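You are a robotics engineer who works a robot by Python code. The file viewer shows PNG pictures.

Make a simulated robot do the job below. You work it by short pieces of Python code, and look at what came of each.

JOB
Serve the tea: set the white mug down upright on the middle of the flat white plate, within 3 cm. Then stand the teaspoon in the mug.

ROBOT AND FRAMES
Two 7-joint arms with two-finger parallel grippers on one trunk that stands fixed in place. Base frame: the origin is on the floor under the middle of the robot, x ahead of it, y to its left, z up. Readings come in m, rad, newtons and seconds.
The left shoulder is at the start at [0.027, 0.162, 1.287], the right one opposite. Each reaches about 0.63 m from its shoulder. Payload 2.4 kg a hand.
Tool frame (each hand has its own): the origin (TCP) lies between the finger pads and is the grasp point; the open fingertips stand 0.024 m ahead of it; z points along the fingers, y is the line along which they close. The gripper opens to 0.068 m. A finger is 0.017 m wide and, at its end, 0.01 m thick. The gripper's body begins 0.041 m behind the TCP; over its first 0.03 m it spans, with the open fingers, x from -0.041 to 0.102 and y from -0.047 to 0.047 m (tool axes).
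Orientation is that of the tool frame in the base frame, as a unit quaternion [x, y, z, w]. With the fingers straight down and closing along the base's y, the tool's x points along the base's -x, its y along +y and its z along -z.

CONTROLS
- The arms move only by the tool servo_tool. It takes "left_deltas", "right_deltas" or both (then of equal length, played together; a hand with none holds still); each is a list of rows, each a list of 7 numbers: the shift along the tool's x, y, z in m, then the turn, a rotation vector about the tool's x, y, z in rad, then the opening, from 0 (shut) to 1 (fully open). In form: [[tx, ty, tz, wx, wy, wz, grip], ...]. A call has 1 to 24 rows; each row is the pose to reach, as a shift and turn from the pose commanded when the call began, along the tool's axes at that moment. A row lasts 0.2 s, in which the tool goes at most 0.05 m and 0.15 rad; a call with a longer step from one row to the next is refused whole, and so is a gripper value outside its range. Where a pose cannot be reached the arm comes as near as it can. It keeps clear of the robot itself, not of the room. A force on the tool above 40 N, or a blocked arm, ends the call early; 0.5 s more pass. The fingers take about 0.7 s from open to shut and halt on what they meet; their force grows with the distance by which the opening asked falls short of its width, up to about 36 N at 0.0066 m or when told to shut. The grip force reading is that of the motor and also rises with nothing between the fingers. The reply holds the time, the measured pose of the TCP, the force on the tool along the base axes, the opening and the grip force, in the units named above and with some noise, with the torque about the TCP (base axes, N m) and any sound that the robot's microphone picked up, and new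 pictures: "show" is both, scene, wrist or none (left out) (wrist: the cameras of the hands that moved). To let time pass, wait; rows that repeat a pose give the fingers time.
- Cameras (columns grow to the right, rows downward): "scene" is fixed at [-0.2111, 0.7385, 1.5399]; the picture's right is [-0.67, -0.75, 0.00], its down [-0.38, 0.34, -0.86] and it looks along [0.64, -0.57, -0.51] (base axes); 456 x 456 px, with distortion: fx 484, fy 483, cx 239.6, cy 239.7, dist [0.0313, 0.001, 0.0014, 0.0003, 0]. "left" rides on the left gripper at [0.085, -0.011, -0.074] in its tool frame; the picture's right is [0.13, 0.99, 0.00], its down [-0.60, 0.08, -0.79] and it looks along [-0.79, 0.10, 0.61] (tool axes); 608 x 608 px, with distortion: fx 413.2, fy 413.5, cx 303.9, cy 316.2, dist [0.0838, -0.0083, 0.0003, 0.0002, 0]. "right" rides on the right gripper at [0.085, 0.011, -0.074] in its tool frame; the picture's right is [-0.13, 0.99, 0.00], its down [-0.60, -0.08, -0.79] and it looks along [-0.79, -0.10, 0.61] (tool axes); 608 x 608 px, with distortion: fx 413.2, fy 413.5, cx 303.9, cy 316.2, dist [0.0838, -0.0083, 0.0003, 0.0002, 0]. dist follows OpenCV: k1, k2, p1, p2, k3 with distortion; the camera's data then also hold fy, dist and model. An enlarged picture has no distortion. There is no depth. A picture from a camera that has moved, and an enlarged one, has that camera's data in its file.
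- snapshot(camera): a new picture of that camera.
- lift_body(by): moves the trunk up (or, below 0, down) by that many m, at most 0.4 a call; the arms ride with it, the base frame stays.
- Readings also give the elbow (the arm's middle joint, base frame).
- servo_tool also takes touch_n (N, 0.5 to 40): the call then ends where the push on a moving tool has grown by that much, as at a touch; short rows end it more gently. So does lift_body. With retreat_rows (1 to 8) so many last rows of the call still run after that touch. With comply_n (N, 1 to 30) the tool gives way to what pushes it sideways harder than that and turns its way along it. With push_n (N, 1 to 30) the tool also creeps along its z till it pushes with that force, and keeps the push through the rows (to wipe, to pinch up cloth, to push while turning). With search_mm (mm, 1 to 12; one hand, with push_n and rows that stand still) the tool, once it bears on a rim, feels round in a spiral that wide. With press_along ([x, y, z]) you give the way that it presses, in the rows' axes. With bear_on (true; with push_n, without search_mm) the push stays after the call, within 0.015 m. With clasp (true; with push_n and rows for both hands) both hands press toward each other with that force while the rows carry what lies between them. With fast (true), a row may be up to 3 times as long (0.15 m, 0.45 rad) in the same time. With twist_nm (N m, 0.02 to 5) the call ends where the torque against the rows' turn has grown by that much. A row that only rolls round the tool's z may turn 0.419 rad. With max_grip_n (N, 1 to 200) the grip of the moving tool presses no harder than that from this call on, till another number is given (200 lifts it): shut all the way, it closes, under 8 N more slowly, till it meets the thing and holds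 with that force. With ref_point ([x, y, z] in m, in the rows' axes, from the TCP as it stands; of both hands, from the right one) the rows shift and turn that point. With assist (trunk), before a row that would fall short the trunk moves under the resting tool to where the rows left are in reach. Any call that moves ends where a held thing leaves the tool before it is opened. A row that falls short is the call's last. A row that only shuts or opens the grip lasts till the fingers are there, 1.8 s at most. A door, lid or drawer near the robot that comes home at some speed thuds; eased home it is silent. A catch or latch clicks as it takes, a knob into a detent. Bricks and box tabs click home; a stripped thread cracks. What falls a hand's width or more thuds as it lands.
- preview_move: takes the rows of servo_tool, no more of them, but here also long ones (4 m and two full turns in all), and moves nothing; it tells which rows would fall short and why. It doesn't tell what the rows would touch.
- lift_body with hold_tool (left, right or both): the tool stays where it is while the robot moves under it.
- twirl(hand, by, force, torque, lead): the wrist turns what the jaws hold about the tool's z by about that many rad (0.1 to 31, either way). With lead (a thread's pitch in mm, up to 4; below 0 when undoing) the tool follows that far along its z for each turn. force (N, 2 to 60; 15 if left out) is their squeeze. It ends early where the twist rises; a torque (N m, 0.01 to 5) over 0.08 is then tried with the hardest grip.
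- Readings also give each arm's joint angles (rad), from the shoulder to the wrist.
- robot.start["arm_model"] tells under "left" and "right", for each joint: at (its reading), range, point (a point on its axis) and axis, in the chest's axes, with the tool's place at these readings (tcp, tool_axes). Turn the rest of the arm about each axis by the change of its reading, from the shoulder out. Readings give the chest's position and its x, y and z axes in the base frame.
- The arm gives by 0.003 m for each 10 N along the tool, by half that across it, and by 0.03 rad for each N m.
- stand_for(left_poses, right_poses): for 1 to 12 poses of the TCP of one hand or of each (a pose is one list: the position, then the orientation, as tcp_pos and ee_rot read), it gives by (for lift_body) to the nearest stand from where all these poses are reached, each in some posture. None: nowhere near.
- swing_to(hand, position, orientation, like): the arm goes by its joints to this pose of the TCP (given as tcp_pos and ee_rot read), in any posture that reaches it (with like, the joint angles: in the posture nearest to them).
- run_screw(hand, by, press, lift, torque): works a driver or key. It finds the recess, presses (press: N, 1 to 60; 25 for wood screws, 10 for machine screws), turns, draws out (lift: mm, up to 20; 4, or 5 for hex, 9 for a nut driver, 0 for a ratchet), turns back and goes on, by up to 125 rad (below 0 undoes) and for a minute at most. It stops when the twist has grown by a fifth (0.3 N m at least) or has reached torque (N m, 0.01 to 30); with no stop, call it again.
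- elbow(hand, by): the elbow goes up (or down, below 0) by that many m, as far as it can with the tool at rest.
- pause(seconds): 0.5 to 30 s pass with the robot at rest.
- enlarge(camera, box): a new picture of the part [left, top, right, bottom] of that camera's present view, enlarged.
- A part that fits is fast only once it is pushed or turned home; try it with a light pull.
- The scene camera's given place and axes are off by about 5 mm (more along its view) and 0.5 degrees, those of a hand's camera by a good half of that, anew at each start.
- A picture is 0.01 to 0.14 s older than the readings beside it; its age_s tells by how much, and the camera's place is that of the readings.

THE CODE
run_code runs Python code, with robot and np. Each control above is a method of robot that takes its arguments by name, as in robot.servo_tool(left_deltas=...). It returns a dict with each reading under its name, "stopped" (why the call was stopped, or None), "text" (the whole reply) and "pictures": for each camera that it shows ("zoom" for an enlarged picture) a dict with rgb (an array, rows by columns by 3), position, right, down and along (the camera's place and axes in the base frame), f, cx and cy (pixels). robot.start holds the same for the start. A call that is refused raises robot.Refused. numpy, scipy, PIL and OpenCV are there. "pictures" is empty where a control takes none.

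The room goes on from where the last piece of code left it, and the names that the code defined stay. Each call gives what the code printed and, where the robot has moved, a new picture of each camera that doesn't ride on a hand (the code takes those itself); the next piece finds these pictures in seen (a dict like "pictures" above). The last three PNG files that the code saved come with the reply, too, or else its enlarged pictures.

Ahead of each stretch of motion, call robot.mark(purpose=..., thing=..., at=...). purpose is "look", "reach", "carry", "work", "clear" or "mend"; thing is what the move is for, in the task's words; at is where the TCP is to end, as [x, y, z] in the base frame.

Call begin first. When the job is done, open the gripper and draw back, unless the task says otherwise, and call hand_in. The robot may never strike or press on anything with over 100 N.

Request:
begin()

```text
The code runs in /workdir/runs/start0.
clock: 0.0
left_tcp_pos: [0.2743, 0.3642, 1.2667]
left_ee_rot: [0.0, 1.0, 0.001, 0.0]
left_wrist_force: [0.5, -0.3, -0.9]
left_ft_torque: [-0.04, 0.04, -0.01]
left_grip_width: 0.0682
left_gripper_force: 0.1
left_joint angles: [0.019, 1.963, 0.258, 1.677, 1.993, -1.752, 0.199]
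left_elbow: [0.0524, 0.3784, 1.3832]
right_tcp_pos: [0.3274, 0.0087, 1.3229]
right_ee_rot: [0.0, 1.0, -0.002, 0.0]
right_wrist_force: [1.3, 0.5, 1.2]
right_ft_torque: [-0.01, 0.02, -0.01]
right_grip_width: 0.0681
right_gripper_force: 0.1
right_joint angles: [2.061, 0.18, -1.351, 1.325, -1.178, 1.95, -1.869]
right_elbow: [0.2393, -0.1823, 1.3967]
trunk travel left (down, up): [-0.5, 0.35]
chest position: [0.0121, 0.0035, 1.2879]
chest axes: [[0.9994, -0.0003, -0.0336], [0.0002, 1.0, -0.0022], [0.0336, 0.0022, 0.9994]]
at 0 s; pictures: scene
```

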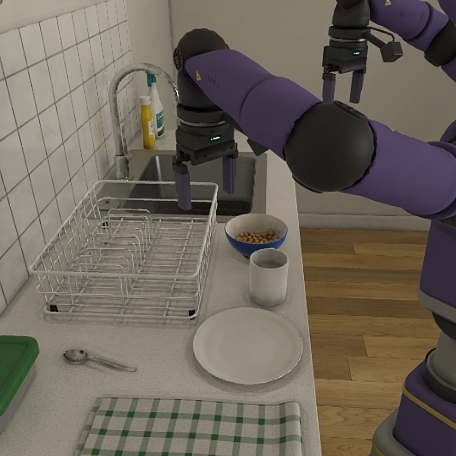

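```python
from PIL import Image
print(robot.start.keys())
for k,v in robot.start.items():
    if k not in('pictures','text'): print(k,v)
sc=robot.start['pictures']['scene']
print({k:v for k,v in sc.items() if k!='rgb'})
l=robot.snapshot(camera='left'); r=robot.snapshot(camera='right')
L0=l['pictures']['left']; R0=r['pictures']['right']
print({k:v for k,v in L0.items() if k!='rgb'})
Image.fromarray(L0['rgb']).save('l0.png'); Image.fromarray(R0['rgb']).save('r0.png')
z=robot.enlarge(camera='scene',box=[180,200,330,400])
Z0=z['pictures']['zoom']; print({k:v for k,v in Z0.items() if k!='rgb'}, Z0['rgb'].shape)
Image.fromarray(Z0['rgb']).save('z0.png')
```

```text
dict_keys(['stopped', 'text', 'clock', 'left_tcp_pos', 'left_ee_rot', 'left_wrist_force', 'left_ft_torque', 'left_grip_width', 'left_gripper_force', 'left_joint angles', 'left_elbow', 'right_tcp_pos', 'right_ee_rot', 'right_wrist_force', 'right_ft_torque', 'right_grip_width', 'right_gripper_force', 'right_joint angles', 'right_elbow', 'trunk travel left (down, up)', 'chest position', 'chest axes', 'pictures', 'arm_model'])
stopped None
clock 0.0
left_tcp_pos [0.2743, 0.3642, 1.2667]
left_ee_rot [0.0, 1.0, 0.001, 0.0]
left_wrist_force [0.5, -0.3, -0.9]
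left_ft_torque [-0.04, 0.04, -0.01]
left_grip_width 0.0682
left_gripper_force 0.1
left_joint angles [0.019, 1.963, 0.258, 1.677, 1.993, -1.752, 0.199]
left_elbow [0.0524, 0.3784, 1.3832]
right_tcp_pos [0.3274, 0.0087, 1.3229]
right_ee_rot [0.0, 1.0, -0.002, 0.0]
right_wrist_force [1.3, 0.5, 1.2]
right_ft_torque [-0.01, 0.02, -0.01]
right_grip_width 0.0681
right_gripper_force 0.1
right_joint angles [2.061, 0.18, -1.351, 1.325, -1.178, 1.95, -1.869]
right_elbow [0.2393, -0.1823, 1.3967]
trunk travel left (down, up) [-0.5, 0.35]
chest position [0.0121, 0.0035, 1.2879]
chest axes [[0.9994, -0.0003, -0.0336], [0.0002, 1.0, -0.0022], [0.0336, 0.0022, 0.9994]]
arm_model {'left': {'at': [0.01955, 1.9635, 0.25813, 1.67726, 1.99264, -1.75318, 0.19932], 'range': [[-1.15192, 2.96706], [-0.40143, 2.56563], [-2.56563, 2.56563], [0.03491, 2.51327], [-2.86234, 2.86234], [-2.00713, 2.00713], [-3.00197, 3.00197]], 'point': [[0.015, 0.0982, 0.0004], [0.015, 0.1594, 0.0006], [0.0144, 0.2256, 0.0282], [0.0381, 0.3776, 0.0993], [0.1081, 0.3875, 0.1253], [0.2517, 0.3581, 0.1577], [0.2537, 0.3584, 0.1028]], 'axis': [[0.0001, -1.0, -0.0022], [0.9997, 0.0, 0.0233], [0.009, -0.923, -0.3846], [0.276, 0.3719, -0.8863], [-0.9566, 0.1957, -0.2158], [-0.198, -0.9801, -0.011], [-0.0367, -0.0038, 0.9993]], 'slides': [False, False, False, False, False, False, False], 'tcp': [0.2578, 0.3588, -0.0082], 'tool_axes': [[-0.9993, 0.0003, -0.0367], [0.0002, 1.0, 0.0038], [0.0367, 0.0038, -0.9993]]}, 'right': {'at': [2.06054, 0.18064, -1.35141, 1.32505, -1.17827, 1.94953, -1.86977], 'range': [[-1.15192, 2.96706], [-0.40143, 2.56563], [-2.56563, 2.56563], [0.03491, 2.51327], [-2.86234, 2.86234], [-2.00713, 2.00713], [-3.00197, 3.00197]], 'point': [[0.0151, -0.104, 0.0], [0.0151, -0.1651, -0.0001], [0.0772, -0.1781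, 0.0333], [0.2236, -0.1832, 0.1185], [0.2637, -0.1312, 0.1555], [0.3028, 0.0019, 0.2129], [0.3048, 0.0021, 0.1579]], 'axis': [[0.0001, -1.0, -0.0022], [0.4738, 0.002, -0.8807], [0.8663, -0.1806, 0.4656], [-0.4968, -0.216, 0.8406], [0.2605, 0.8867, 0.3818], [-0.9549, 0.295, -0.0335], [0.036, 0.0029, -0.9993]], 'slides': [False, False, False, False, False, False, False], 'tcp': [0.3088, 0.0024, 0.047], 'tool_axes': [[-0.9994, 0.0005, -0.036], [0.0003, 1.0, 0.0029], [0.036, 0.0029, -0.9993]]}}
{'position': array([-0.2111,  0.7385,  1.5399]), 'right': array([-0.6652, -0.7467,  0.    ]), 'down': array([-0.3775,  0.3363, -0.8628]), 'along': array([ 0.6442, -0.5739, -0.5056]), 'f': 484.0, 'cx': 239.6, 'cy': 239.7, 'fy': 483.0, 'dist': array([0.0313, 0.001 , 0.0014, 0.0003, 0.    ]), 'model': 'radial', 'age_s': 0.019}
{'position': array([0.1905, 0.3531, 1.3414]), 'right': array([-0.1278,  0.9918, -0.0017]), 'down': array([0.6044, 0.0792, 0.7928]), 'along': array([ 0.7864,  0.1003, -0.6095]), 'f': 413.2, 'cx': 303.9, 'cy': 316.2, 'fy': 413.5, 'dist': array([ 0.0838, -0.0083,  0.0003,  0.0002,  0.    ]), 'model': 'radial', 'age_s': 0.037}
{'position': array([-0.2111,  0.7385,  1.5399]), 'right': array([-0.6652, -0.7467,  0.    ]), 'down': array([-0.3775,  0.3363, -0.8628]), 'along': array([ 0.6442, -0.5739, -0.5056]), 'f': 1105.6, 'cx': 192.9, 'cy': 90.9, 'age_s': 0.019} (456, 456, 3)
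at 0 s; pictures: l0.png, r0.png, z0.png
```

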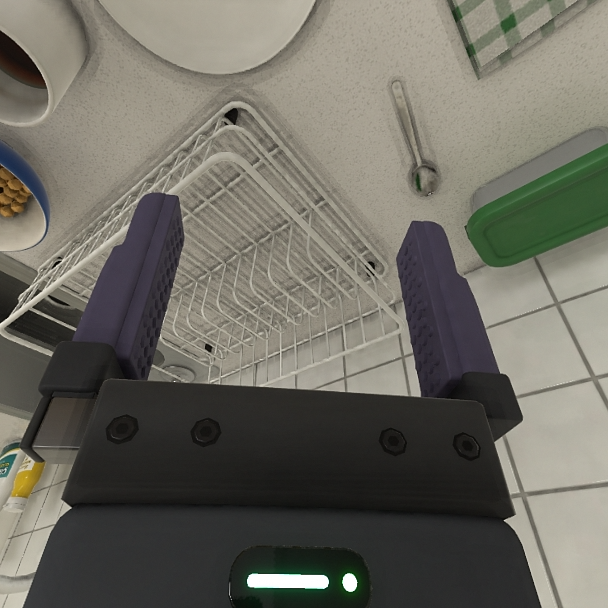

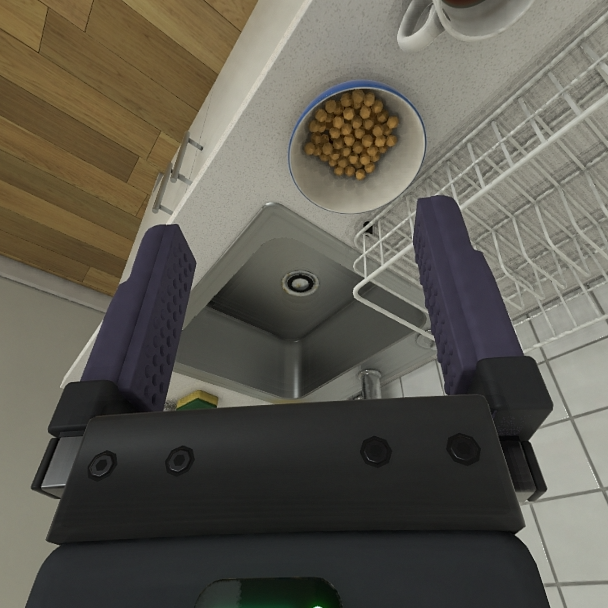

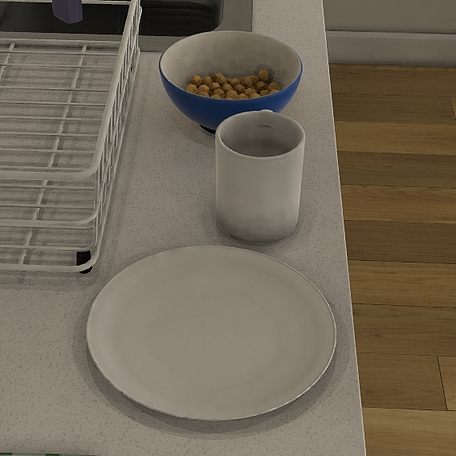

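```python
import cv2
from scipy.spatial.transform import Rotation as Rot
def ray(P,u,v):
    f=P['f']; fy=P.get('fy',f)
    if 'dist' in P and P['dist'] is not None:
        K=np.array([[f,0,P['cx']],[0,fy,P['cy']],[0,0,1]])
        x,y=cv2.undistortPoints(np.array([[[u,v]]],float),K,np.array(P['dist'],float))[0,0]
    else:
        x=(u-P['cx'])/f; y=(v-P['cy'])/fy
    d=x*np.array(P['right'])+y*np.array(P['down'])+np.array(P['along'])
    return np.array(P['position']),d/np.linalg.norm(d)
def proj(P,X):
    X=np.atleast_2d(X)-np.array(P['position'])
    c=np.stack([X@P['right'],X@P['down'],X@P['along']],1)
    x=c[:,0]/c[:,2]; y=c[:,1]/c[:,2]
    if 'dist' in P and P['dist'] is not None:
        k1,k2,p1,p2,k3=P['dist']; r2=x*x+y*y; s=1+k1*r2+k2*r2*r2+k3*r2**3
        x,y=x*s+2*p1*x*y+p2*(r2+2*x*x), y*s+p1*(r2+2*y*y)+2*p2*x*y
    return np.stack([P['f']*x+P['cx'],P.get('fy',P['f'])*y+P['cy']],1)
def onz(P,u,v,z):
    o,d=ray(P,u,v); return o+d*(z-o[2])/d[2]
def tri(*obs):
    A=np.zeros((3,3));b=np.zeros(3);rs=[]
    for P,u,v in obs:
        o,d=ray(P,u,v);M=np.eye(3)-np.outer(d,d);A+=M;b+=M@o;rs.append((o,M))
    X=np.linalg.solve(A,b)
    return X,[float(np.linalg.norm(M@(X-o))) for o,M in rs]
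def zoom(cam,box,name):
    Z=robot.enlarge(camera=cam,box=box)['pictures']['zoom']; Image.fromarray(Z['rgb']).save(name); return Z
Zs=zoom('scene',[55,315,145,405],'zs.png')
Zm=zoom('scene',[228,235,308,315],'zm.png')
Zl=zoom('left',[340,65,480,205],'zl.png')
print(Zl['rgb'].shape)
```

```text
(608, 608, 3)
at 0 s; pictures: zs.png, zm.png, zl.png
```

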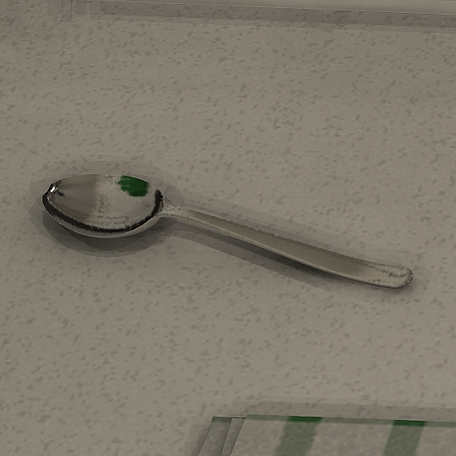

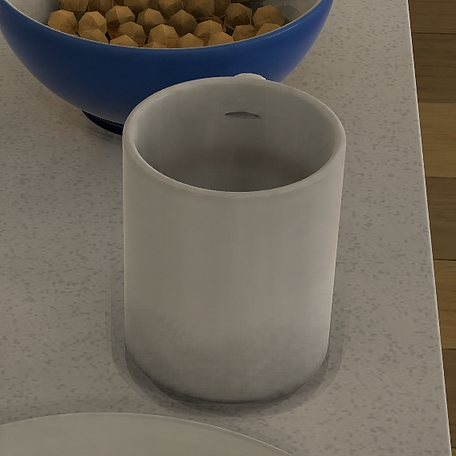

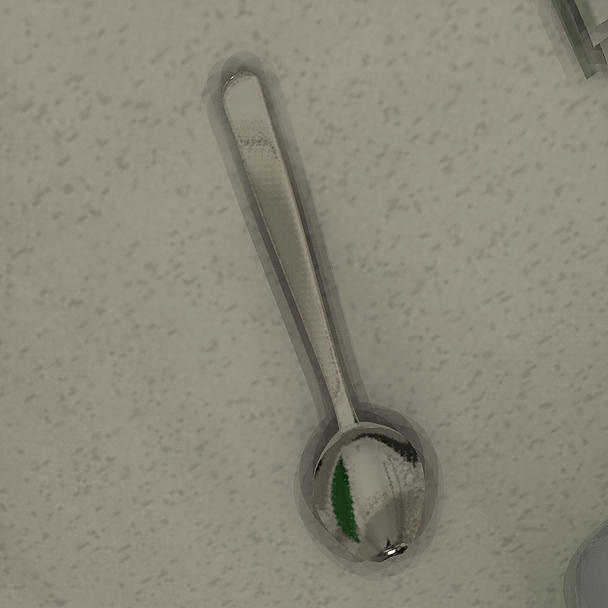

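```python
print('handle end',tri((Zs,412,277),(Zl,238,71)))
print('neck',tri((Zs,163,208),(Zl,349,425)))
print('tip',tri((Zs,42,198),(Zl,388,561)))
print('rack foot',tri((sc,191,313),(L0,233,115)))
print('towel corner',tri((sc,97,398),(L0,478,79)))
Zlm=zoom('left',[0,0,150,150],'zlm.png')
Zrm=zoom('right',[385,0,545,160],'zrm.png')
Zlp=zoom('left',[80,0,340,260],'zlp.png')
```

```text
handle end (array([0.36303995, 0.46324068, 0.91916684]), [0.0024040843360114113, 0.002404084336011405])
neck (array([0.43989735, 0.51475893, 0.92766992]), [0.00321475380832499, 0.0032147538083250066])
tip (array([0.48245714, 0.5421055 , 0.92006146]), [0.0021773102283073583, 0.0021773102283074346])
rack foot (array([0.40665644, 0.31189664, 0.93563687]), [0.0028753740472018683, 0.0028753740472019407])
towel corner (array([0.35576786, 0.54193121, 0.91430989]), [0.0025199452358890062, 0.0025199452358891875])
at 0 s; pictures: zlm.png, zrm.png, zlp.png
```

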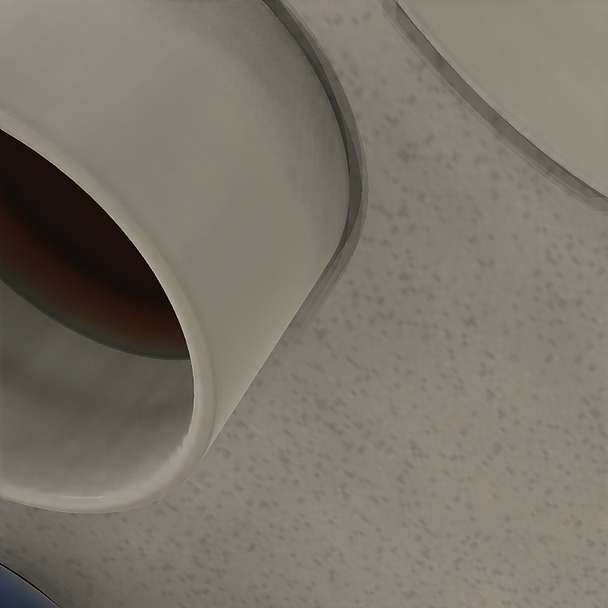

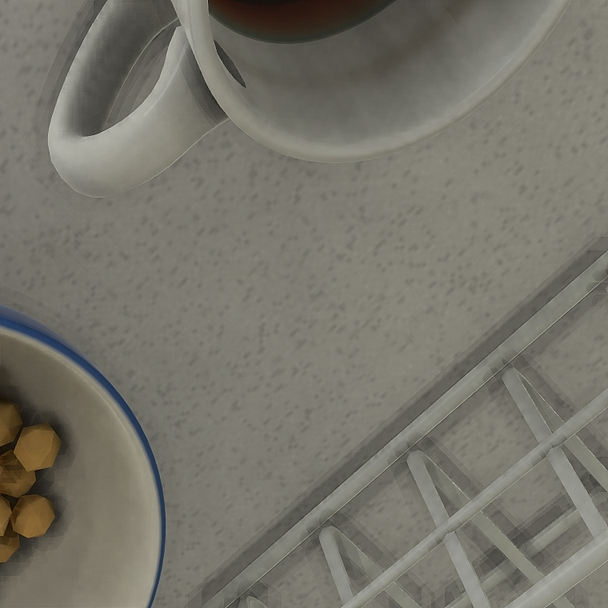

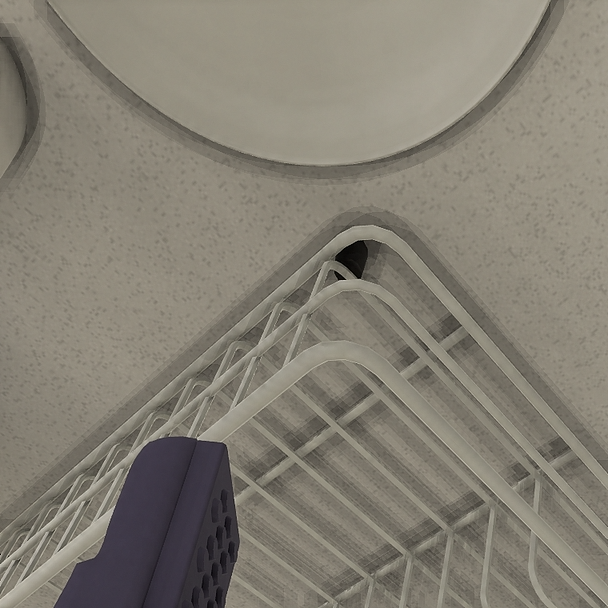

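```python
from scipy.optimize import least_squares
def fitcircle(obs,x0,zfix=None):
    def res(p):
        z=p[2] if zfix is None else zfix
        out=[]
        for P,pts in obs:
            for u,v in pts:
                X=onz(P,u,v,z); out.append(np.hypot(X[0]-p[0],X[1]-p[1])-p[3])
        return np.array(out)
    s=least_squares(res,x0); return s.x,np.round(res(s.x)*1000,1)
mug_s=(Zm,[(123,133),(135,105),(170,86),(230,77),(290,87),(330,108),(346,137),(335,167),(300,188),(240,199),(180,191),(140,168)])
mug_l=(Zlm,[(0,112),(100,175),(160,245),(200,330),(215,400),(203,462),(150,503),(80,513),(0,498)])
mug_r=(Zrm,[(185,15),(200,70),(230,122),(275,152),(340,162),(420,143),(500,88),(568,10)])
print(fitcircle([mug_s,mug_l,mug_r],[.35,.15,1.0,.04]))
print(fitcircle([mug_l,mug_r],[.35,.15,1.0,.04]))
pl_s=(Z0,[(87,330),(100,292),(140,260),(205,245),(270,259),(318,293),(336,340),(320,381),(280,408),(220,420),(150,407),(104,372)])
pl_l=(Zlp,[(48,0),(100,62),(170,120),(250,155),(330,165),(420,145),(490,92),(550,5)])
print(fitcircle([pl_s,pl_l],[.3,.3,.93,.09]))
for z in(.915,.92,.93):
    print(z,fitcircle([(Zm,[(130,365),(160,390),(200,402),(240,404),(290,394),(322,368)]),(Zlm,[(265,0),(310,60),(340,130),(349,200),(338,245)])],[.35,.15,z,.04],zfix=z))
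for z in (0.99,1.0):
    print('handle',onz(Zrm,80,170,z),onz(Zrm,205,85,z), onz(Zm,250,75,z))
print('bowl',fitcircle([(Z0,[(160,65),(180,42),(230,31),(280,42),(302,68),(285,91),(232,101),(180,89)]),(R0,[(289,155),(305,108),(358,81),(408,100),(426,145),(405,192),(350,213),(305,195)])],[.45,0,.97,.07]))
print('edge',[onz(sc,u,v,.915).round(3) for u,v in[(320,455),(310,330),(297,200)]],[onz(R0,u,v,.915).round(3) for u,v in [(312,0),(170,222)]])
print('rack top corner', tri((sc,199,277),(L0,222,152)), tri((sc,216,184),(R0,355,290)))
```

```text
(array([0.36293787, 0.14445174, 1.01109584, 0.03968207]), array([ 2. ,  3.6,  3.2,  2.4,  0.8, -0.3, -2. , -2.7, -3. , -1.4,  0.5,
        0.9,  0.3,  2.9,  3. ,  2. ,  1.9,  1.6, -0.2, -1.7, -2.7,  3.5,
        1.9,  0.7, -1.1, -3. , -4.2, -5. , -4.1]))
(array([0.36502206, 0.14341295, 1.00361038, 0.03909888]), array([-1.5,  0.4,  0.4, -0.3,  0.4,  1.3,  1.1,  1.1,  1.4,  1.5,  0.1,
       -0.4, -1.3, -2. , -1.6, -1.2,  0.5]))
(array([0.27240937, 0.28704014, 0.93769543, 0.09799918]), array([ 1. ,  1.9,  2.8,  3.1, -1.8, -2.8, -0.6,  1.7,  1.5,  0.8,  0.1,
       -1. , -0.5, -0.1,  0.5, -0.4, -1.2, -1.2, -2.1, -1.9]))
0.915 (array([0.36836465, 0.14332827, 0.91404464, 0.03684077]), array([-0.1, -1.5, -2.9, -3.1, -1. ,  0.9,  3.6,  2.8,  1.4,  0.3, -0.6]))
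0.92 (array([0.36477399, 0.14615235, 0.82666003, 0.03706103]), array([ 0.8, -0. , -1.2, -1.6, -0.3,  0.4,  1.6,  1.1,  0.2, -0.3, -0.7]))
0.93 (array([0.35706667, 0.15207742, 0.94531272, 0.03732227]), array([ 2.7,  2.9,  1.9,  1.1,  0.9, -0.4, -2.7, -2.4, -2.1, -1.3, -0.6]))
handle [0.40146514 0.08567815 0.99      ] [0.38809071 0.11170749 0.99      ] [0.41545634 0.08598689 0.99      ]
handle [0.39755124 0.08405267 1.        ] [0.38450631 0.10944074 1.        ] [0.40406233 0.09785293 1.        ]
bowl (array([0.50279527, 0.04386893, 0.98752794, 0.07352061]), array([ 4.1,  3.3,  3. , -2.7, -5.3, -2.7, -1.3,  1.2,  1.1,  5.7,  5.2,
       -0.3, -3.3, -2.7, -3.9, -1.5]))
edge [array([0.048, 0.352, 0.915]), array([0.236, 0.158, 0.915]), array([ 0.646, -0.253,  0.915])] [array([0.381, 0.008, 0.915]), array([ 0.613, -0.227,  0.915])]
rack top corner (array([0.38059724, 0.31136734, 1.03610704]), [0.0008729237587371266, 0.0008729237587370262]) (array([0.66330457, 0.03394153, 1.03994681]), [0.006340724070170705, 0.006340724070170911])
at 0 s; pictures: none, as the robot has not moved
```

```python
def adj(P,d):
    Q=dict(P); R=Rot.from_rotvec(d[3:6]).as_matrix()
    Q['position']=np.array(P['position'])+d[:3]
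    for k in('right','down','along'): Q[k]=R@np.array(P[k])
    return Q
mugb_s=(Zm,[(130,365),(160,390),(200,402),(240,404),(290,394),(322,368)]); mugb_l=(Zlm,[(265,0),(310,60),(340,130),(349,200),(338,245)])
bowl_s=(Z0,[(160,65),(180,42),(230,31),(280,42),(302,68),(285,91),(232,101),(180,89)]); bowl_r=(R0,[(289,155),(305,108),(358,81),(408,100),(426,145),(405,192),(350,213),(305,195)])
pairs=[(('s',Zs,412,277),('l',Zl,238,71)),(('s',Zs,163,208),('l',Zl,349,425)),(('s',Zs,42,198),('l',Zl,388,561)),(('s',sc,97,398),('l',L0,478,79))]
def res(p,show=False):
    D={'s':p[0:6],'l':p[6:12],'r':p[12:18]}; out=[]
    out+=list(p[0:3]/.005)+list(p[3:6]/.007)+list(p[6:9]/.003)+list(p[9:12]/.004)+list(p[12:15]/.003)+list(p[15:18]/.004)
    def circ(c,items,s):
        for k,(P,pts) in items:
            Q=adj(P,D[k])
            for u,v in pts:
                X=onz(Q,u,v,c[2]); out.append((np.hypot(X[0]-c[0],X[1]-c[1])-c[3])/s)
    circ(p[18:22],[('s',mug_s),('l',mug_l),('r',mug_r)],.001)
    circ(p[22:26],[('s',pl_s),('l',pl_l)],.0015)
    circ(p[26:30],[('s',bowl_s),('r',bowl_r)],.003)
    circ([p[18],p[19],p[30],p[31]],[('s',mugb_s),('l',mugb_l)],.0015)
    for a,b in pairs:
        X,e=tri((adj(a[1],D[a[0]]),a[2],a[3]),(adj(b[1],D[b[0]]),b[2],b[3])); out.append(e[0]/.0007)
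        if show: print(X.round(4),np.round(e,4))
    return np.array(out)
p0=np.r_[np.zeros(18),.364,.144,1.007,.039,.272,.287,.937,.098,.503,.044,.987,.073,.92,.037]
s=least_squares(res,p0,x_scale=.003); p=s.x; res(p,True)
print(p[:18].round(4).reshape(3,6)); print('mug',p[18:22],'plate',p[22:26],'bowl',p[26:30],'base',p[30:],s.cost)
D={'s':p[0:6],'l':p[6:12],'r':p[12:18]}
mc=p[18:20]
def oncyl(P,u,v,c,r):
    o,d=ray(P,u,v); a=d[:2]@d[:2]; b=2*(o[:2]-c)@d[:2]; cc=(o[:2]-c)@(o[:2]-c)-r*r
    t=(-b+np.sqrt(b*b-4*a*cc))/(2*a); return o+t*d
print('tea',[oncyl(adj(Zlm,D['l']),u,v,mc,p[21]-.004).round(3) for u,v in[(0,280),(100,343),(185,359)]],[oncyl(adj(Zrm,D['r']),u,v,mc,p[21]-.004).round(3) for u,v in[(225,27),(290,43),(390,10)]])
print('handle root mark',tri((adj(Zm,D['s']),242,115),(adj(Zrm,D['r']),230,65)))
def ori(xyaw,tilt=0):
    # fingers down, tool x at yaw xyaw (deg); tilt>0 points the fingers toward tool -x
    a=np.radians(xyaw); x=np.array([np.cos(a),np.sin(a),0]); z=np.array([0,0,-1.]); y=np.cross(z,x)
    return Rot.from_matrix(np.stack([x,y,z],1))*Rot.from_rotvec([0,-np.radians(tilt),0])
def pose(pos,R): return [float(v) for v in pos]+[float(v) for v in R.as_quat()]
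print(ori(213.5,15).as_matrix().round(2))
for nm,ps in [('mug',[pose([.396,.093,.975],ori(122)),pose([.304,.236,.985],ori(122))]),('sp0',[pose([.385,.478,.94],ori(213.5,0))]),('sp10',[pose([.385,.478,.94],ori(213.5,10))]),('sp15',[pose([.385,.478,.94],ori(213.5,15))]),('sp20',[pose([.385,.478,.94],ori(213.5,20))]),('spB',[pose([.385,.478,.94],ori(33.5,-30))])]:
    print(nm,robot.stand_for(left_poses=ps)['text'])
```

```text
[0.3615 0.4626 0.9142] [0.0002 0.0002]
[0.4384 0.5144 0.9231] [0.0005 0.0005]
[0.4808 0.5417 0.9157] [0.0007 0.0007]
[0.3535 0.5417 0.9103] [0.0002 0.0002]
[[ 0.0005  0.0002 -0.0013 -0.0016  0.007  -0.0009]
 [-0.0017 -0.0004  0.0012 -0.0005  0.0009 -0.0005]
 [ 0.0015  0.0003 -0.0008 -0.0003 -0.0005 -0.    ]]
mug [0.3631451  0.14249013 1.00574422 0.03992715] plate [0.27236995 0.28343805 0.92961654 0.09909456] bowl [0.50436617 0.04249446 0.98082346 0.07384792] base [0.9143823  0.03787012] 12.554036988066237
tea [array([0.386, 0.115, 0.949]), array([0.397, 0.131, 0.949]), array([0.399, 0.147, 0.948])] [array([0.395, 0.126, 0.943]), array([0.399, 0.141, 0.947]), array([0.394, 0.161, 0.951])]
handle root mark (array([0.38526183, 0.11586966, 0.99291874]), [0.00020200421520685335, 0.00020200421520684324])
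[[-0.81 -0.55  0.22]
 [-0.53  0.83  0.14]
 [-0.26  0.   -0.97]]
mug by: -0.1
sp0 by: None
sp10 by: -0.2
sp15 by: -0.2
sp20 by: -0.2
spB by: -0.2
at 0 s; pictures: scene
```

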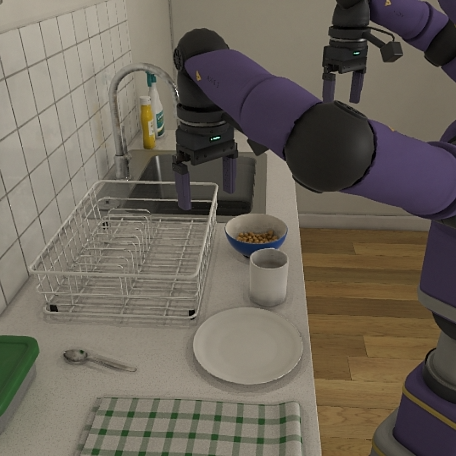

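```python
AM=robot.start['arm_model']
def fk(q,cp,ca,side='left'):
    m=AM[side]; R=np.eye(3); t=np.zeros(3); pts=[]
    for i in range(7):
        pt=np.array(m['point'][i]); ax=np.array(m['axis'][i]); ax=ax/np.linalg.norm(ax)
        pts.append(R@pt+t)
        Ri=Rot.from_rotvec(ax*(q[i]-m['at'][i])).as_matrix()
        t=t+R@(pt-Ri@pt); R=R@Ri
    C=np.array(ca).T
    return cp+C@(R@np.array(m['tcp'])+t), C@R@np.array(m['tool_axes']).T, [cp+C@x for x in pts]
cp0=np.array(robot.start['chest position']); ca0=robot.start['chest axes']; q0=np.array(robot.start['left_joint angles'])
X,Rm,pts=fk(q0,cp0,ca0); print(X,Rm.round(3),np.round(pts,3))
rng=np.array(AM['left']['range'])
def ik(pos,R,q,cp,ca,w=0.01,side='left'):
    Rt=R.as_matrix(); mid=rng.mean(1); half=(rng[:,1]-rng[:,0])/2
    def r(x):
        X,Rm,_=fk(x,cp,ca,side)
        return np.r_[(X-pos)*10,Rot.from_matrix(Rm@Rt.T).as_rotvec()*2,w*(x-q),0.02*((x-mid)/half)**6]
    s=least_squares(r,np.clip(q,rng[:,0]+.021,rng[:,1]-.021),bounds=(rng[:,0]+.02,rng[:,1]-.02))
    e=r(s.x); return s.x,np.linalg.norm(e[:3])/10,np.linalg.norm(e[3:6])/2
def hang(fyaw,down):
    # fingers point at yaw fyaw, 'down' deg below level, camera side up
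    return ori(fyaw,-(90-down))
print(hang(-90,20).as_matrix().round(2))
for by in(-.1,-.15,-.2):
    cp=cp0+[0,0,by]; q=q0.copy(); print('by',by)
    for nm,pos,R in[('over',[.38,.12,1.07],ori(122)),('mug',[.396,.093,.975],ori(122)),('lift',[.396,.093,1.03],ori(122)),('plate',[.304,.236,.985],ori(122)),('up',[.304,.236,1.07],ori(122)),('mid',[.30,.40,1.07],ori(170,5)),('sp',[.385,.478,.935],ori(213.5,12)),('spup',[.34,.44,1.1],ori(220,0)),('t1',[.31,.38,1.15],hang(250,55)),('hang',[.272,.30,1.16],hang(280,25)),('in',[.272,.30,1.05],hang(280,25))]:
        q,e1,e2=ik(np.array(pos),R,q,cp,ca0); print(nm,q.round(2),round(e1,4),round(e2,3),'elbow',fk(q,cp,ca0)[2][3].round(2))
```

```text
[0.26971472 0.36215572 1.27001392] [[-1.     0.001  0.004]
 [ 0.001  1.     0.   ]
 [-0.004  0.    -1.   ]] [[0.027 0.102 1.288]
 [0.027 0.163 1.288]
 [0.027 0.229 1.315]
 [0.054 0.381 1.385]
 [0.124 0.391 1.408]
 [0.269 0.362 1.436]
 [0.269 0.362 1.381]]
[[ 0.   -1.    0.  ]
 [-0.34  0.   -0.94]
 [ 0.94  0.   -0.34]]
by -0.1
over [-1.13  2.55  1.16  1.6   1.91 -1.41 -0.11] 0.0002 0.001 elbow [0.22 0.28 1.26]
mug [-1.13  2.55  0.86  1.75  1.84 -0.95 -0.04] 0.037 0.128 elbow [0.23 0.28 1.26]
lift [-1.13  2.55  1.05  1.68  1.88 -1.18 -0.06] 0.023 0.09 elbow [0.23 0.28 1.26]
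plate [-0.82  2.18  0.48  2.02  1.76 -1.   -0.22] 0.0 0.0 elbow [0.15 0.35 1.27]
up [-0.58  2.14  0.56  2.01  1.95 -1.28 -0.3 ] 0.0 0.0 elbow [0.13 0.36 1.29]
mid [-0.17  1.78  0.19  1.62  1.78 -1.46 -0.09] 0.0 0.0 elbow [0.06 0.4  1.24]
sp [-1.13  2.29  0.01  1.01  2.71 -0.63  0.06] 0.0177 0.049 elbow [0.18 0.34 1.23]
spup [-0.63  2.21  0.18  1.04  2.3  -1.39  0.38] 0.0 0.0 elbow [0.14 0.35 1.29]
t1 [-0.79  2.25  0.27  0.7   2.78 -1.99  0.8 ] 0.0004 0.002 elbow [0.16 0.34 1.28]
hang [-0.38  1.43  0.73  1.57  2.57 -1.64  1.89] 0.0 0.0 elbow [0.04 0.4  1.16]
in [-0.23  1.21  0.38  1.55  2.36 -1.59  1.66] 0.0 0.0 elbow [0.03 0.39 1.11]
by -0.15
over [-1.1   2.55  1.31  1.53  1.93 -1.59 -0.12] 0.0002 0.001 elbow [0.22 0.28 1.22]
mug [-1.13  2.55  1.03  1.68  1.88 -1.16 -0.06] 0.0239 0.092 elbow [0.23 0.28 1.21]
lift [-1.13  2.55  1.22  1.61  1.9  -1.39 -0.08] 0.0174 0.072 elbow [0.23 0.28 1.21]
plate [-0.75  2.08  0.66  2.04  1.81 -1.25 -0.25] 0.0 0.0 elbow [0.13 0.36 1.22]
up [-0.52  2.13  0.7   1.94  2.03 -1.47 -0.33] 0.0 0.0 elbow [0.12 0.36 1.25]
mid [-0.13  1.89  0.23  1.55  1.89 -1.55 -0.13] 0.0 0.0 elbow [0.07 0.39 1.21]
sp [-1.13  2.28  0.14  0.81  2.63 -0.89  0.06] 0.0008 0.003 elbow [0.18 0.34 1.18]
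spup [-0.61  2.25  0.28  0.9   2.27 -1.57  0.34] 0.0 0.0 elbow [0.14 0.34 1.25]
t1 [-0.59  2.31  0.12  0.78  2.84 -1.99  0.84] 0.0122 0.062 elbow [0.14 0.34 1.26]
hang [-0.12  1.52  0.6   1.51  2.63 -1.69  2.01] 0.0 0.0 elbow [0.05 0.4  1.14]
in [-0.2   1.26  0.5   1.59  2.4  -1.64  1.82] 0.0 0.0 elbow [0.04 0.39 1.07]
by -0.2
over [-1.13  2.55  1.55  1.45  1.89 -1.8  -0.12] 0.0049 0.02 elbow [0.22 0.28 1.17]
mug [-1.13  2.55  1.21  1.61  1.9  -1.37 -0.08] 0.0177 0.072 elbow [0.23 0.28 1.16]
lift [-1.13  2.55  1.4   1.54  1.9  -1.57 -0.08] 0.0179 0.074 elbow [0.22 0.28 1.17]
plate [-0.72  2.04  0.84  2.    1.89 -1.46 -0.26] 0.0 0.0 elbow [0.13 0.37 1.17]
up [-0.46  2.17  0.79  1.83  2.13 -1.62 -0.37] 0.0 0.0 elbow [0.11 0.35 1.21]
mid [-0.12  2.03  0.25  1.43  2.03 -1.62 -0.19] 0.0 0.0 elbow [0.07 0.37 1.19]
sp [-1.01  2.2   0.36  0.82  2.31 -1.08  0.17] 0.0001 0.0 elbow [0.17 0.35 1.14]
spup [-0.68  2.33  0.42  0.61  2.24 -1.79  0.24] 0.0001 0.0 elbow [0.16 0.33 1.2 ]
t1 [-0.43  2.34  0.09  0.83  2.84 -1.99  0.92] 0.0269 0.139 elbow [0.13 0.33 1.23]
hang [-0.19  1.68  0.71  1.39  2.76 -1.73  2.04] 0.0 0.0 elbow [0.06 0.4  1.13]
in [-0.17  1.36  0.57  1.58  2.49 -1.67  1.93] 0.0 0.0 elbow [0.04 0.4  1.05]
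at 0 s; pictures: none, as the robot has not moved
```

```python
rs=np.random.RandomState(0)
def multi(pos,R,cp,ca,n=25,side='left'):
    out=[]
    for i in range(n):
        q=rng[:,0]+(rng[:,1]-rng[:,0])*rs.rand(7)
        q,e1,e2=ik(np.array(pos),R,q,cp,ca,w=0.001,side=side)
        if e1<.001 and e2<.01 and not any(np.abs(q-o).max()<.4 for o in out): out.append(q)
    return out
for by in(-.1,-.2):
    cp=cp0+[0,0,by]; print('by',by)
    for nm,pos,R in[('mug',[.396,.093,.975],ori(122)),('sp',[.385,.478,.935],ori(213.5,12)),('in',[.272,.30,1.05],hang(280,25))]:
        for q in multi(pos,R,cp,ca0): print(nm,q.round(2),'elbow',fk(q,cp,ca0)[2][3].round(2))
def cur(side='left'):
    r=robot.snapshot(camera='scene'); return np.array(r[side+'_tcp_pos']),Rot.from_quat(r[side+'_ee_rot'])
def rows_for(p0,R0_,poses):
    out=[]
    for p,R,g in poses:
        out.append([float(v) for v in np.r_[R0_.inv().apply(np.array(p)-p0),(R0_.inv()*R).as_rotvec(),g]])
    return out
P0=np.array(robot.start['left_tcp_pos']); Q0=Rot.from_quat(robot.start['left_ee_rot'])
r=robot.preview_move(left_deltas=rows_for(P0,Q0,[([.33,.24,1.17],ori(150),1),([.39,.1,1.08],ori(122),1),([.396,.093,.975],ori(122),1)])); print(r['text'])
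```

```text
by -0.1
mug [ 1.95  0.33 -2.34  1.46 -1.1   1.01  2.98] elbow [0.25 0.22 1.25]
mug [ 1.57  0.5  -1.72  1.46  1.57 -1.41 -0.06] elbow [0.25 0.26 1.18]
sp [1.41 0.4  1.77 0.67 1.69 1.18 2.61] elbow [0.23 0.28 1.14]
sp [ 1.25  1.03 -1.38  0.67  1.5  -1.16  0.22] elbow [0.17 0.35 1.14]
sp [ 1.3   1.03 -1.49  0.67 -1.57  1.14 -2.92] elbow [0.17 0.36 1.15]
sp [ 1.07  0.99 -0.9   0.67  1.19 -1.27  0.19] elbow [0.16 0.35 1.13]
sp [ 1.33  0.4   1.55  0.67 -1.21 -1.26 -0.51] elbow [0.23 0.28 1.13]
in [-0.44  1.36  0.42  1.55 -0.62  1.48 -1.61] elbow [0.03 0.4  1.14]
in [ 0.78  1.64 -1.09  1.55 -0.33  1.36 -1.85] elbow [0.04 0.4  1.19]
in [ 0.26  1.68 -0.64  1.55 -0.25  1.34 -1.91] elbow [0.04 0.4  1.2 ]
in [-0.2   1.18  0.39  1.55  2.32 -1.61  1.69] elbow [0.03 0.39 1.1 ]
in [ 1.71  1.64 -1.95  1.55  2.73 -1.38  1.36] elbow [0.04 0.4  1.18]
in [ 2.17  0.52  2.36  1.55 -2.14 -1.78  0.22] elbow [0.2  0.3  1.28]
in [ 2.3   0.64  2.47  1.55  0.86  1.65 -2.82] elbow [0.18 0.32 1.29]
by -0.2
mug [ 2.18  0.36 -2.28  1.45 -0.94  1.23  2.91] elbow [0.23 0.23 1.2 ]
mug [ 1.91  0.49 -1.83  1.45  1.85 -1.5  -0.1 ] elbow [0.24 0.25 1.15]
sp [ 1.66  0.34  1.63  0.82 -1.56 -1.37 -0.58] elbow [0.24 0.27 1.1 ]
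sp [-1.    2.48 -0.34  0.82  0.02  0.96  2.98] elbow [0.2  0.32 1.16]
sp [1.68 0.34 1.67 0.82 1.55 1.36 2.56] elbow [0.24 0.27 1.1 ]
sp [-1.    2.2   0.35  0.82  2.31 -1.08  0.17] elbow [0.17 0.35 1.14]
sp [ 1.63  1.13 -1.58  0.82  1.51 -1.4   0.28] elbow [0.15 0.37 1.09]
sp [-1.03  2.16  0.48  0.82 -0.95  1.11 -2.94] elbow [0.16 0.36 1.14]
sp [ 1.68  1.13 -1.66  0.82 -1.59  1.38 -2.86] elbow [0.15 0.37 1.09]
in [ 0.29  1.89 -0.48  1.58 -0.11  1.46 -1.73] elbow [0.03 0.39 1.15]
in [ 2.64  0.52  2.34  1.58  0.79  1.78 -2.59] elbow [0.14 0.3  1.25]
in [-0.44  1.42  0.75  1.58 -0.58  1.62 -1.28] elbow [0.04 0.4  1.06]
in [-0.07  1.32  0.52  1.58  2.45 -1.7   1.97] elbow [0.05 0.4  1.04]
in [ 2.1   1.67 -1.88  1.58  2.65 -1.57  1.78] elbow [0.03 0.4  1.08]
in [-0.25  2.38 -0.62  1.58 -2.64 -1.57  0.82] elbow [0.09 0.34 1.24]
left hand would fall short: row 2, 3 (row 2: joint 1, 2 at its end (1 is at the shoulder); short by 0.039 m and 0.105 rad; another posture of the arm reaches the last pose; with assist the robot looks for a place from which the rows are in reach)
at 0 s; pictures: scene
```

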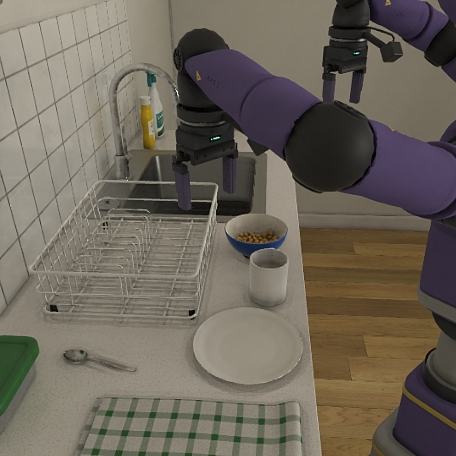

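```python
Zr=adj(Zrm,D['r']); Zs_=adj(Zm,D['s'])
def onplane(P,u,v,ang,off):
    a=np.radians(ang); e=np.array([np.cos(a),np.sin(a),0]); n=np.array([-np.sin(a),np.cos(a),0]); c=np.r_[mc,0]
    o,d=ray(P,u,v); t=(off-(o-c)@n)/(d@n); X=o+t*d; return round((X-c)@e,4),round(X[2],4)
for ang in(-50,-54):
    print(ang,'near edge top/outer',[onplane(Zr,u,v,ang,-.006) for u,v in[(180,45),(150,100),(120,127),(85,140),(55,135),(50,120),(62,80),(80,35),(100,0)]])
    print('far edge',[onplane(Zr,u,v,ang,.006) for u,v in[(226,120),(190,150),(150,178),(105,197),(75,190),(55,168)]])
print('handle top',tri((Zs_,250,75),(Zr,125,160)))
ha=-52
def hpos(c,ang,r,z): return np.array([c[0]+r*np.cos(np.radians(ang)),c[1]+r*np.sin(np.radians(ang)),z])
pc=p[22:24]
for by in(0,-.05):
    cp=cp0+[0,0,by]; q=np.array([1.4,.5,-1.7,1.46,1.5,-1.41,-.06]); print('by',by)
    for nm,pos,R in[('over',hpos(mc,ha,.06,1.07),ori(ha+180)),('mug',hpos(mc,ha,.06,.975),ori(ha+180)),('lift',hpos(mc,ha,.06,1.02),ori(ha+180)),('plate',hpos(pc,ha,.06,.985),ori(ha+180)),('up',hpos(pc,ha,.06,1.07),ori(ha+180)),('mid',[.30,.38,1.14],ori(180,5))]:
        q,e1,e2=ik(np.array(pos),R,q,cp,ca0); print(nm,q.round(2),round(e1,4),round(e2,3),'elbow',fk(q,cp,ca0)[2][3].round(2))
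        if nm=='over' and by==0: qover=q.copy()
for t in np.linspace(0,1,11):
    X,Rm,pts=fk(q0+(qover-q0)*t,cp0,ca0); print(round(t,1),X.round(3),Rm[:,2].round(2),'wrist',pts[5].round(2),'elbow',pts[3].round(2))
for ps in ([pose(hpos(mc,ha,.06,.975),ori(ha+180))],[pose(hpos(pc,ha,.06,.985),ori(ha+180))],[pose(hpos(mc,ha,.06,1.07),ori(ha+180))]):
    print(robot.stand_for(left_poses=ps)['text'])
```

```text
-50 near edge top/outer [(np.float64(0.0405), np.float64(0.9804)), (np.float64(0.0503), np.float64(0.9903)), (np.float64(0.0579), np.float64(0.989)), (np.float64(0.0658), np.float64(0.9798)), (np.float64(0.0717), np.float64(0.9644)), (np.float64(0.0717), np.float64(0.9554)), (np.float64(0.066), np.float64(0.9427)), (np.float64(0.0585), np.float64(0.9305)), (np.float64(0.0514), np.float64(0.9239))]
far edge [(np.float64(0.0407), np.float64(0.9983)), (np.float64(0.0495), np.float64(0.9965)), (np.float64(0.0591), np.float64(0.9924)), (np.float64(0.0695), np.float64(0.9824)), (np.float64(0.0754), np.float64(0.967)), (np.float64(0.0783), np.float64(0.9483))]
-54 near edge top/outer [(np.float64(0.0406), np.float64(0.9876)), (np.float64(0.0501), np.float64(0.9989)), (np.float64(0.0575), np.float64(0.9989)), (np.float64(0.065), np.float64(0.9913)), (np.float64(0.0707), np.float64(0.9774)), (np.float64(0.0707), np.float64(0.9686)), (np.float64(0.0653), np.float64(0.9553)), (np.float64(0.0581), np.float64(0.9419)), (np.float64(0.0512), np.float64(0.9341))]
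far edge [(np.float64(0.04), np.float64(1.0047)), (np.float64(0.0485), np.float64(1.0042)), (np.float64(0.0578), np.float64(1.0017)), (np.float64(0.0679), np.float64(0.9936)), (np.float64(0.0735), np.float64(0.9795)), (np.float64(0.0762), np.float64(0.9618))]
handle top (array([0.40105047, 0.09514242, 0.99415674]), [0.0004640629426104114, 0.00046406294261051867])
by 0
over [ 1.53  0.5  -1.68  1.42  1.53 -1.42  0.02] 0.0 0.0 elbow [0.25 0.25 1.27]
mug [ 1.31  0.41 -1.71  1.23  1.4  -1.24 -0.05] 0.0 0.0 elbow [0.25 0.24 1.22]
lift [ 1.4   0.47 -1.68  1.35  1.44 -1.34 -0.  ] 0.0 0.0 elbow [0.25 0.25 1.24]
plate [ 1.26  1.1  -1.71  1.83  1.29 -1.19 -0.11] 0.0 0.0 elbow [0.15 0.36 1.24]
up [ 1.46  1.19 -1.62  1.98  1.45 -1.43 -0.1 ] 0.0 0.0 elbow [0.14 0.38 1.27]
mid [ 1.6   1.52 -1.5   1.73  1.56 -1.56  0.21] 0.0 0.0 elbow [0.06 0.4  1.29]
by -0.05
over [ 1.67  0.51 -1.68  1.45  1.64 -1.5   0.03] 0.0 0.0 elbow [0.25 0.26 1.25]
mug [ 1.45  0.47 -1.74  1.36  1.49 -1.31  0.  ] 0.0 0.0 elbow [0.25 0.25 1.2 ]
lift [ 1.55  0.5  -1.71  1.42  1.55 -1.4   0.02] 0.0 0.0 elbow [0.25 0.25 1.22]
plate [ 1.44  1.16 -1.74  1.94  1.39 -1.3  -0.1 ] 0.0 0.0 elbow [0.14 0.37 1.21]
up [ 1.69  1.2  -1.68  2.01  1.59 -1.53 -0.1 ] 0.0 0.0 elbow [0.14 0.38 1.24]
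mid [ 1.91  1.49 -1.62  1.69  1.61 -1.73  0.21] 0.0 0.0 elbow [0.07 0.4  1.25]
0.0 [0.27  0.362 1.27 ] [ 0.  0. -1.] wrist [0.27 0.36 1.44] elbow [0.05 0.38 1.38]
0.1 [0.266 0.38  1.232] [ 0.02 -0.11 -0.99] wrist [0.26 0.4  1.4 ] elbow [0.04 0.39 1.35]
0.2 [0.269 0.381 1.19 ] [ 0.03 -0.22 -0.97] wrist [0.26 0.42 1.35] elbow [0.05 0.4  1.31]
0.3 [0.281 0.365 1.149] [ 0.02 -0.32 -0.95] wrist [0.28 0.42 1.31] elbow [0.06 0.4  1.28]
0.4 [0.299 0.335 1.114] [-0.01 -0.39 -0.92] wrist [0.3  0.4  1.27] elbow [0.08 0.4  1.25]
0.5 [0.32  0.293 1.087] [-0.05 -0.42 -0.9 ] wrist [0.33 0.36 1.24] elbow [0.11 0.38 1.23]
0.6 [0.34  0.247 1.07 ] [-0.09 -0.42 -0.9 ] wrist [0.36 0.32 1.22] elbow [0.14 0.36 1.22]
0.7 [0.358 0.199 1.061] [-0.13 -0.37 -0.92] wrist [0.38 0.26 1.21] elbow [0.17 0.34 1.22]
0.8 [0.373 0.156 1.059] [-0.13 -0.28 -0.95] wrist [0.39 0.2  1.22] elbow [0.2  0.32 1.23]
0.9 [0.386 0.12  1.062] [-0.09 -0.15 -0.98] wrist [0.4  0.15 1.23] elbow [0.23 0.29 1.24]
1.0 [0.4   0.095 1.07 ] [ 0. -0. -1.] wrist [0.4  0.1  1.24] elbow [0.25 0.25 1.27]
by: -0.1
by: 0.0
by: -0.1
at 0 s; pictures: scene
```

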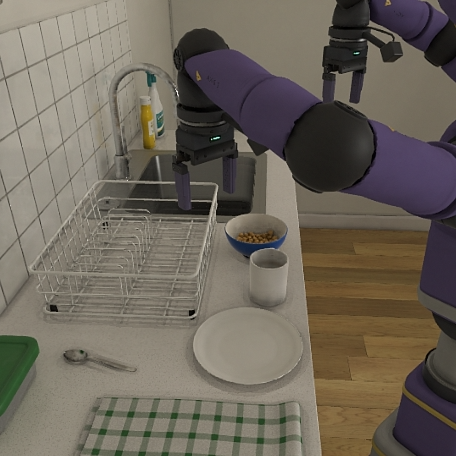

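```python
tgt=hpos(mc,ha,.063,1.095)
qo,_,_=ik(tgt,ori(ha+180),qover,cp0,ca0)
robot.mark(purpose='reach',thing='white mug',at=[float(v) for v in hpos(mc,ha,.063,.976)])
try:
    r=robot.swing_to(hand='left',position=[float(v) for v in tgt],orientation=[float(v) for v in ori(ha+180).as_quat()],like=[float(v) for v in qo])
    print(r['text'])
    L1=robot.snapshot(camera='left')['pictures']['left']; Image.fromarray(L1['rgb']).save('l1.png')
except robot.Refused as e: print('refused',e)
```

```text
clock: 3.5
left_tcp_pos: [0.4014, 0.0934, 1.0952]
left_ee_rot: [0.439, 0.898, 0.002, -0.001]
left_wrist_force: [0.3, 0.1, -0.8]
left_ft_torque: [-0.01, -0.02, 0.02]
left_grip_width: 0.0682
left_gripper_force: 0.1
left_joint angles: [1.6, 0.515, -1.663, 1.48, 1.573, -1.478, 0.058]
left_elbow: [0.2489, 0.2564, 1.284]
right_tcp_pos: [0.3273, 0.0082, 1.3232]
right_ee_rot: [0.0, 1.0, -0.002, 0.0]
right_wrist_force: [0.2, -0.7, 1.0]
right_ft_torque: [-0.02, -0.01, -0.02]
right_grip_width: 0.0681
right_gripper_force: 0.0
right_joint angles: [2.065, 0.176, -1.353, 1.326, -1.173, 1.95, -1.864]
right_elbow: [0.2378, -0.1766, 1.3986]
trunk travel left (down, up): [-0.5, 0.35]
chest position: [0.0138, 0.0011, 1.286]
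chest axes: [[0.9994, 0.0, -0.0349], [0.0, 1.0, -0.0008], [0.0349, 0.0008, 0.9994]]
at 4 s; pictures: scene, l1.png
```

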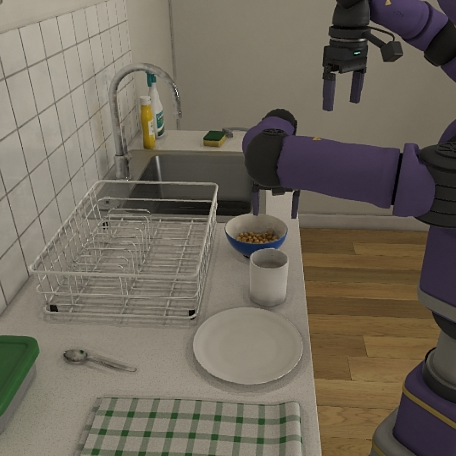

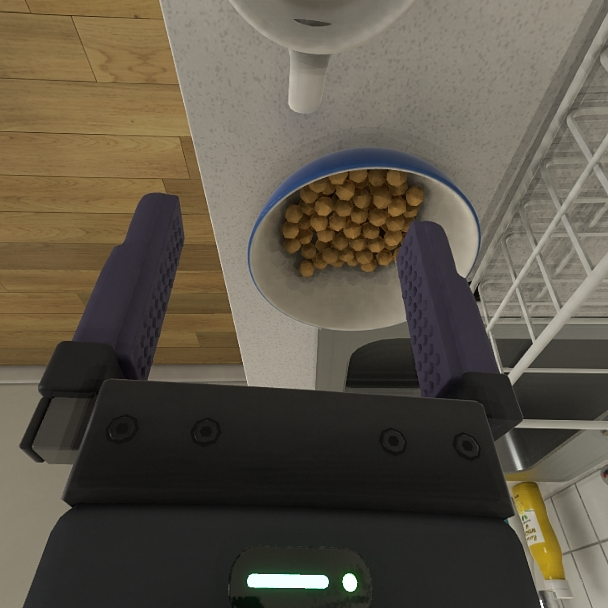

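```python
Z1=zoom('left',[220,0,420,200],'z1.png')
Z1s=zoom('scene',[228,180,328,280],'z1s.png')
```

```text
at 4 s; pictures: z1.png, z1s.png
```

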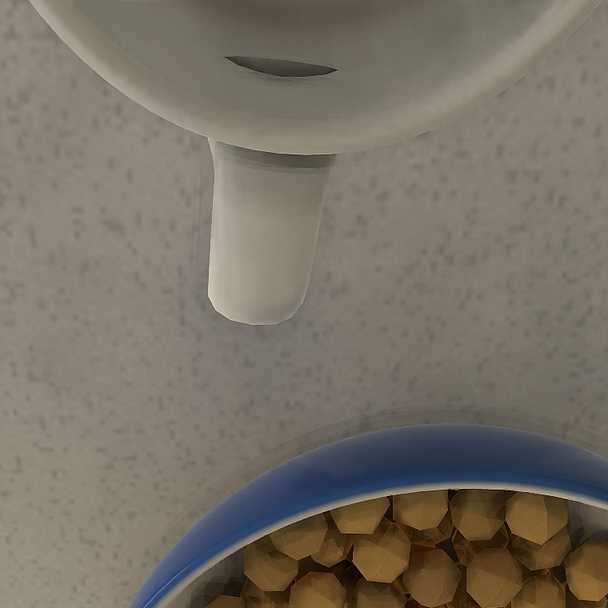

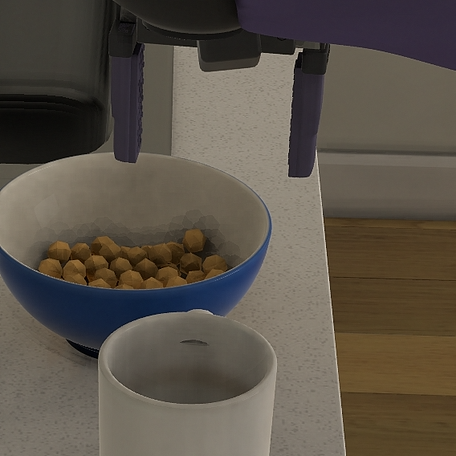

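```python
mug_1=(Z1,[(28,0),(80,62),(140,108),(207,137),(300,155),(380,149),(470,116),(540,66),(600,2)])
print('mark',tri((Z1,281,66),(Zs_,242,115),(Zr,230,65)), tri((Z1,281,66),(Zr,230,65)))
for z in(1.003,1.006,1.009): print(z,fitcircle([mug_1],[.363,.142,z,.04],zfix=z))
Pn,Qn=cur()
for nm,u,v,z in[('rootL',214,170,.995),('rootR',331,172,.995),('endL',208,295,.98),('endR',305,300,.98),('tip',258,325,.975)]:
    X=onz(Z1,u,v,z); print(nm,X.round(4),'tool',Qn.inv().apply(X-Pn).round(4))
print('mug centre in tool',Qn.inv().apply(np.r_[mc,1.006]-Pn))
# check of the camera against the finger tips
for u,v in[(179,196),(412,222)]:
    o,d=ray(L1,u,v); o=Qn.inv().apply(o-Pn); d=Qn.inv().apply(d); print((o+d*(.024-o[2])/d[2]).round(4))
print('scene tips',proj(adj(Z1s,D['s']),Pn+Qn.apply([[0,.039,.024],[0,-.039,.024]])))
```

```text
mark (array([0.38481076, 0.11526659, 0.99323066]), [0.001313692161752749, 0.0007045672063740173, 0.0007685321930910406]) (array([0.3834629 , 0.11493858, 0.99750596]), [0.00036690429543300443, 0.00036690429543290143])
1.003 (array([0.36262101, 0.14033423, 1.00389264, 0.04007314]), array([-0.1,  0.2,  0.2, -0.2, -0.2,  0. ,  0.2,  0.1, -0.1]))
1.006 (array([0.36222578, 0.14054086, 1.00789034, 0.03935709]), array([-0.1,  0.2,  0.2, -0.2, -0.2,  0. ,  0.2,  0.1, -0.1]))
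1.009 (array([0.36183056, 0.14074749, 1.00900203, 0.03864104]), array([-0.1,  0.2,  0.2, -0.2, -0.2,  0. ,  0.2,  0.1, -0.1]))
Traceback (most recent call last):
  File "code11", line 5, in <module>
    Pn,Qn=cur()
          ~~~^^
  File "code7", line 15, in cur
    r=robot.snapshot(camera='scene'); return np.array(r[side+'_tcp_pos']),Rot.from_quat(r[side+'_ee_rot'])
                                                      ~^^^^^^^^^^^^^^^^^
KeyError: 'left_tcp_pos'
at 4 s; pictures: none, as the robot has not moved
```

```python
last=r
def cur(side='left'): return np.array(last[side+'_tcp_pos']),Rot.from_quat(last[side+'_ee_rot'])
Pn,Qn=cur()
for nm,u,v,z in[('rootL',214,170,.995),('rootR',331,172,.995),('endL',208,295,.98),('endR',305,300,.98),('tip',258,325,.975)]:
    X=onz(Z1,u,v,z); print(nm,X.round(4),'tool',Qn.inv().apply(X-Pn).round(4))
print('mug centre in tool',Qn.inv().apply(np.r_[mc,1.006]-Pn),Qn.inv().apply(np.r_[.3625,.1405,1.004]-Pn))
for u,v in[(179,196),(412,222)]:
    o,d=ray(L1,u,v); o=Qn.inv().apply(o-Pn); d=Qn.inv().apply(d); print((o+d*(.024-o[2])/d[2]).round(4))
print('scene tips',proj(adj(Z1s,D['s']),Pn+Qn.apply([[0,.039,.024],[0,-.039,.024]])))
```

```text
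rootL [0.386  0.1005 0.995 ] tool [ 0.0147 -0.0081  0.1002]
rootR [0.3967 0.1109 0.995 ] tool [0.0164 0.0068 0.1003]
endL [0.4011 0.0832 0.98  ] tool [-0.0083 -0.0068  0.1152]
endR [0.4118 0.0929 0.98  ] tool [-0.0072  0.0076  0.1152]
tip [0.4113 0.0836 0.975 ] tool [-0.0143  0.0015  0.1202]
mug centre in tool [ 0.06191815 -0.0002787   0.08942026] [ 0.06073681 -0.00201557  0.09141136]
[ 0.0062 -0.0375  0.024 ]
[0.0058 0.0313 0.024 ]
scene tips [[125.08866028 157.45569576]
 [295.71234786 173.16733524]]
at 4 s; pictures: none, as the robot has not moved
```

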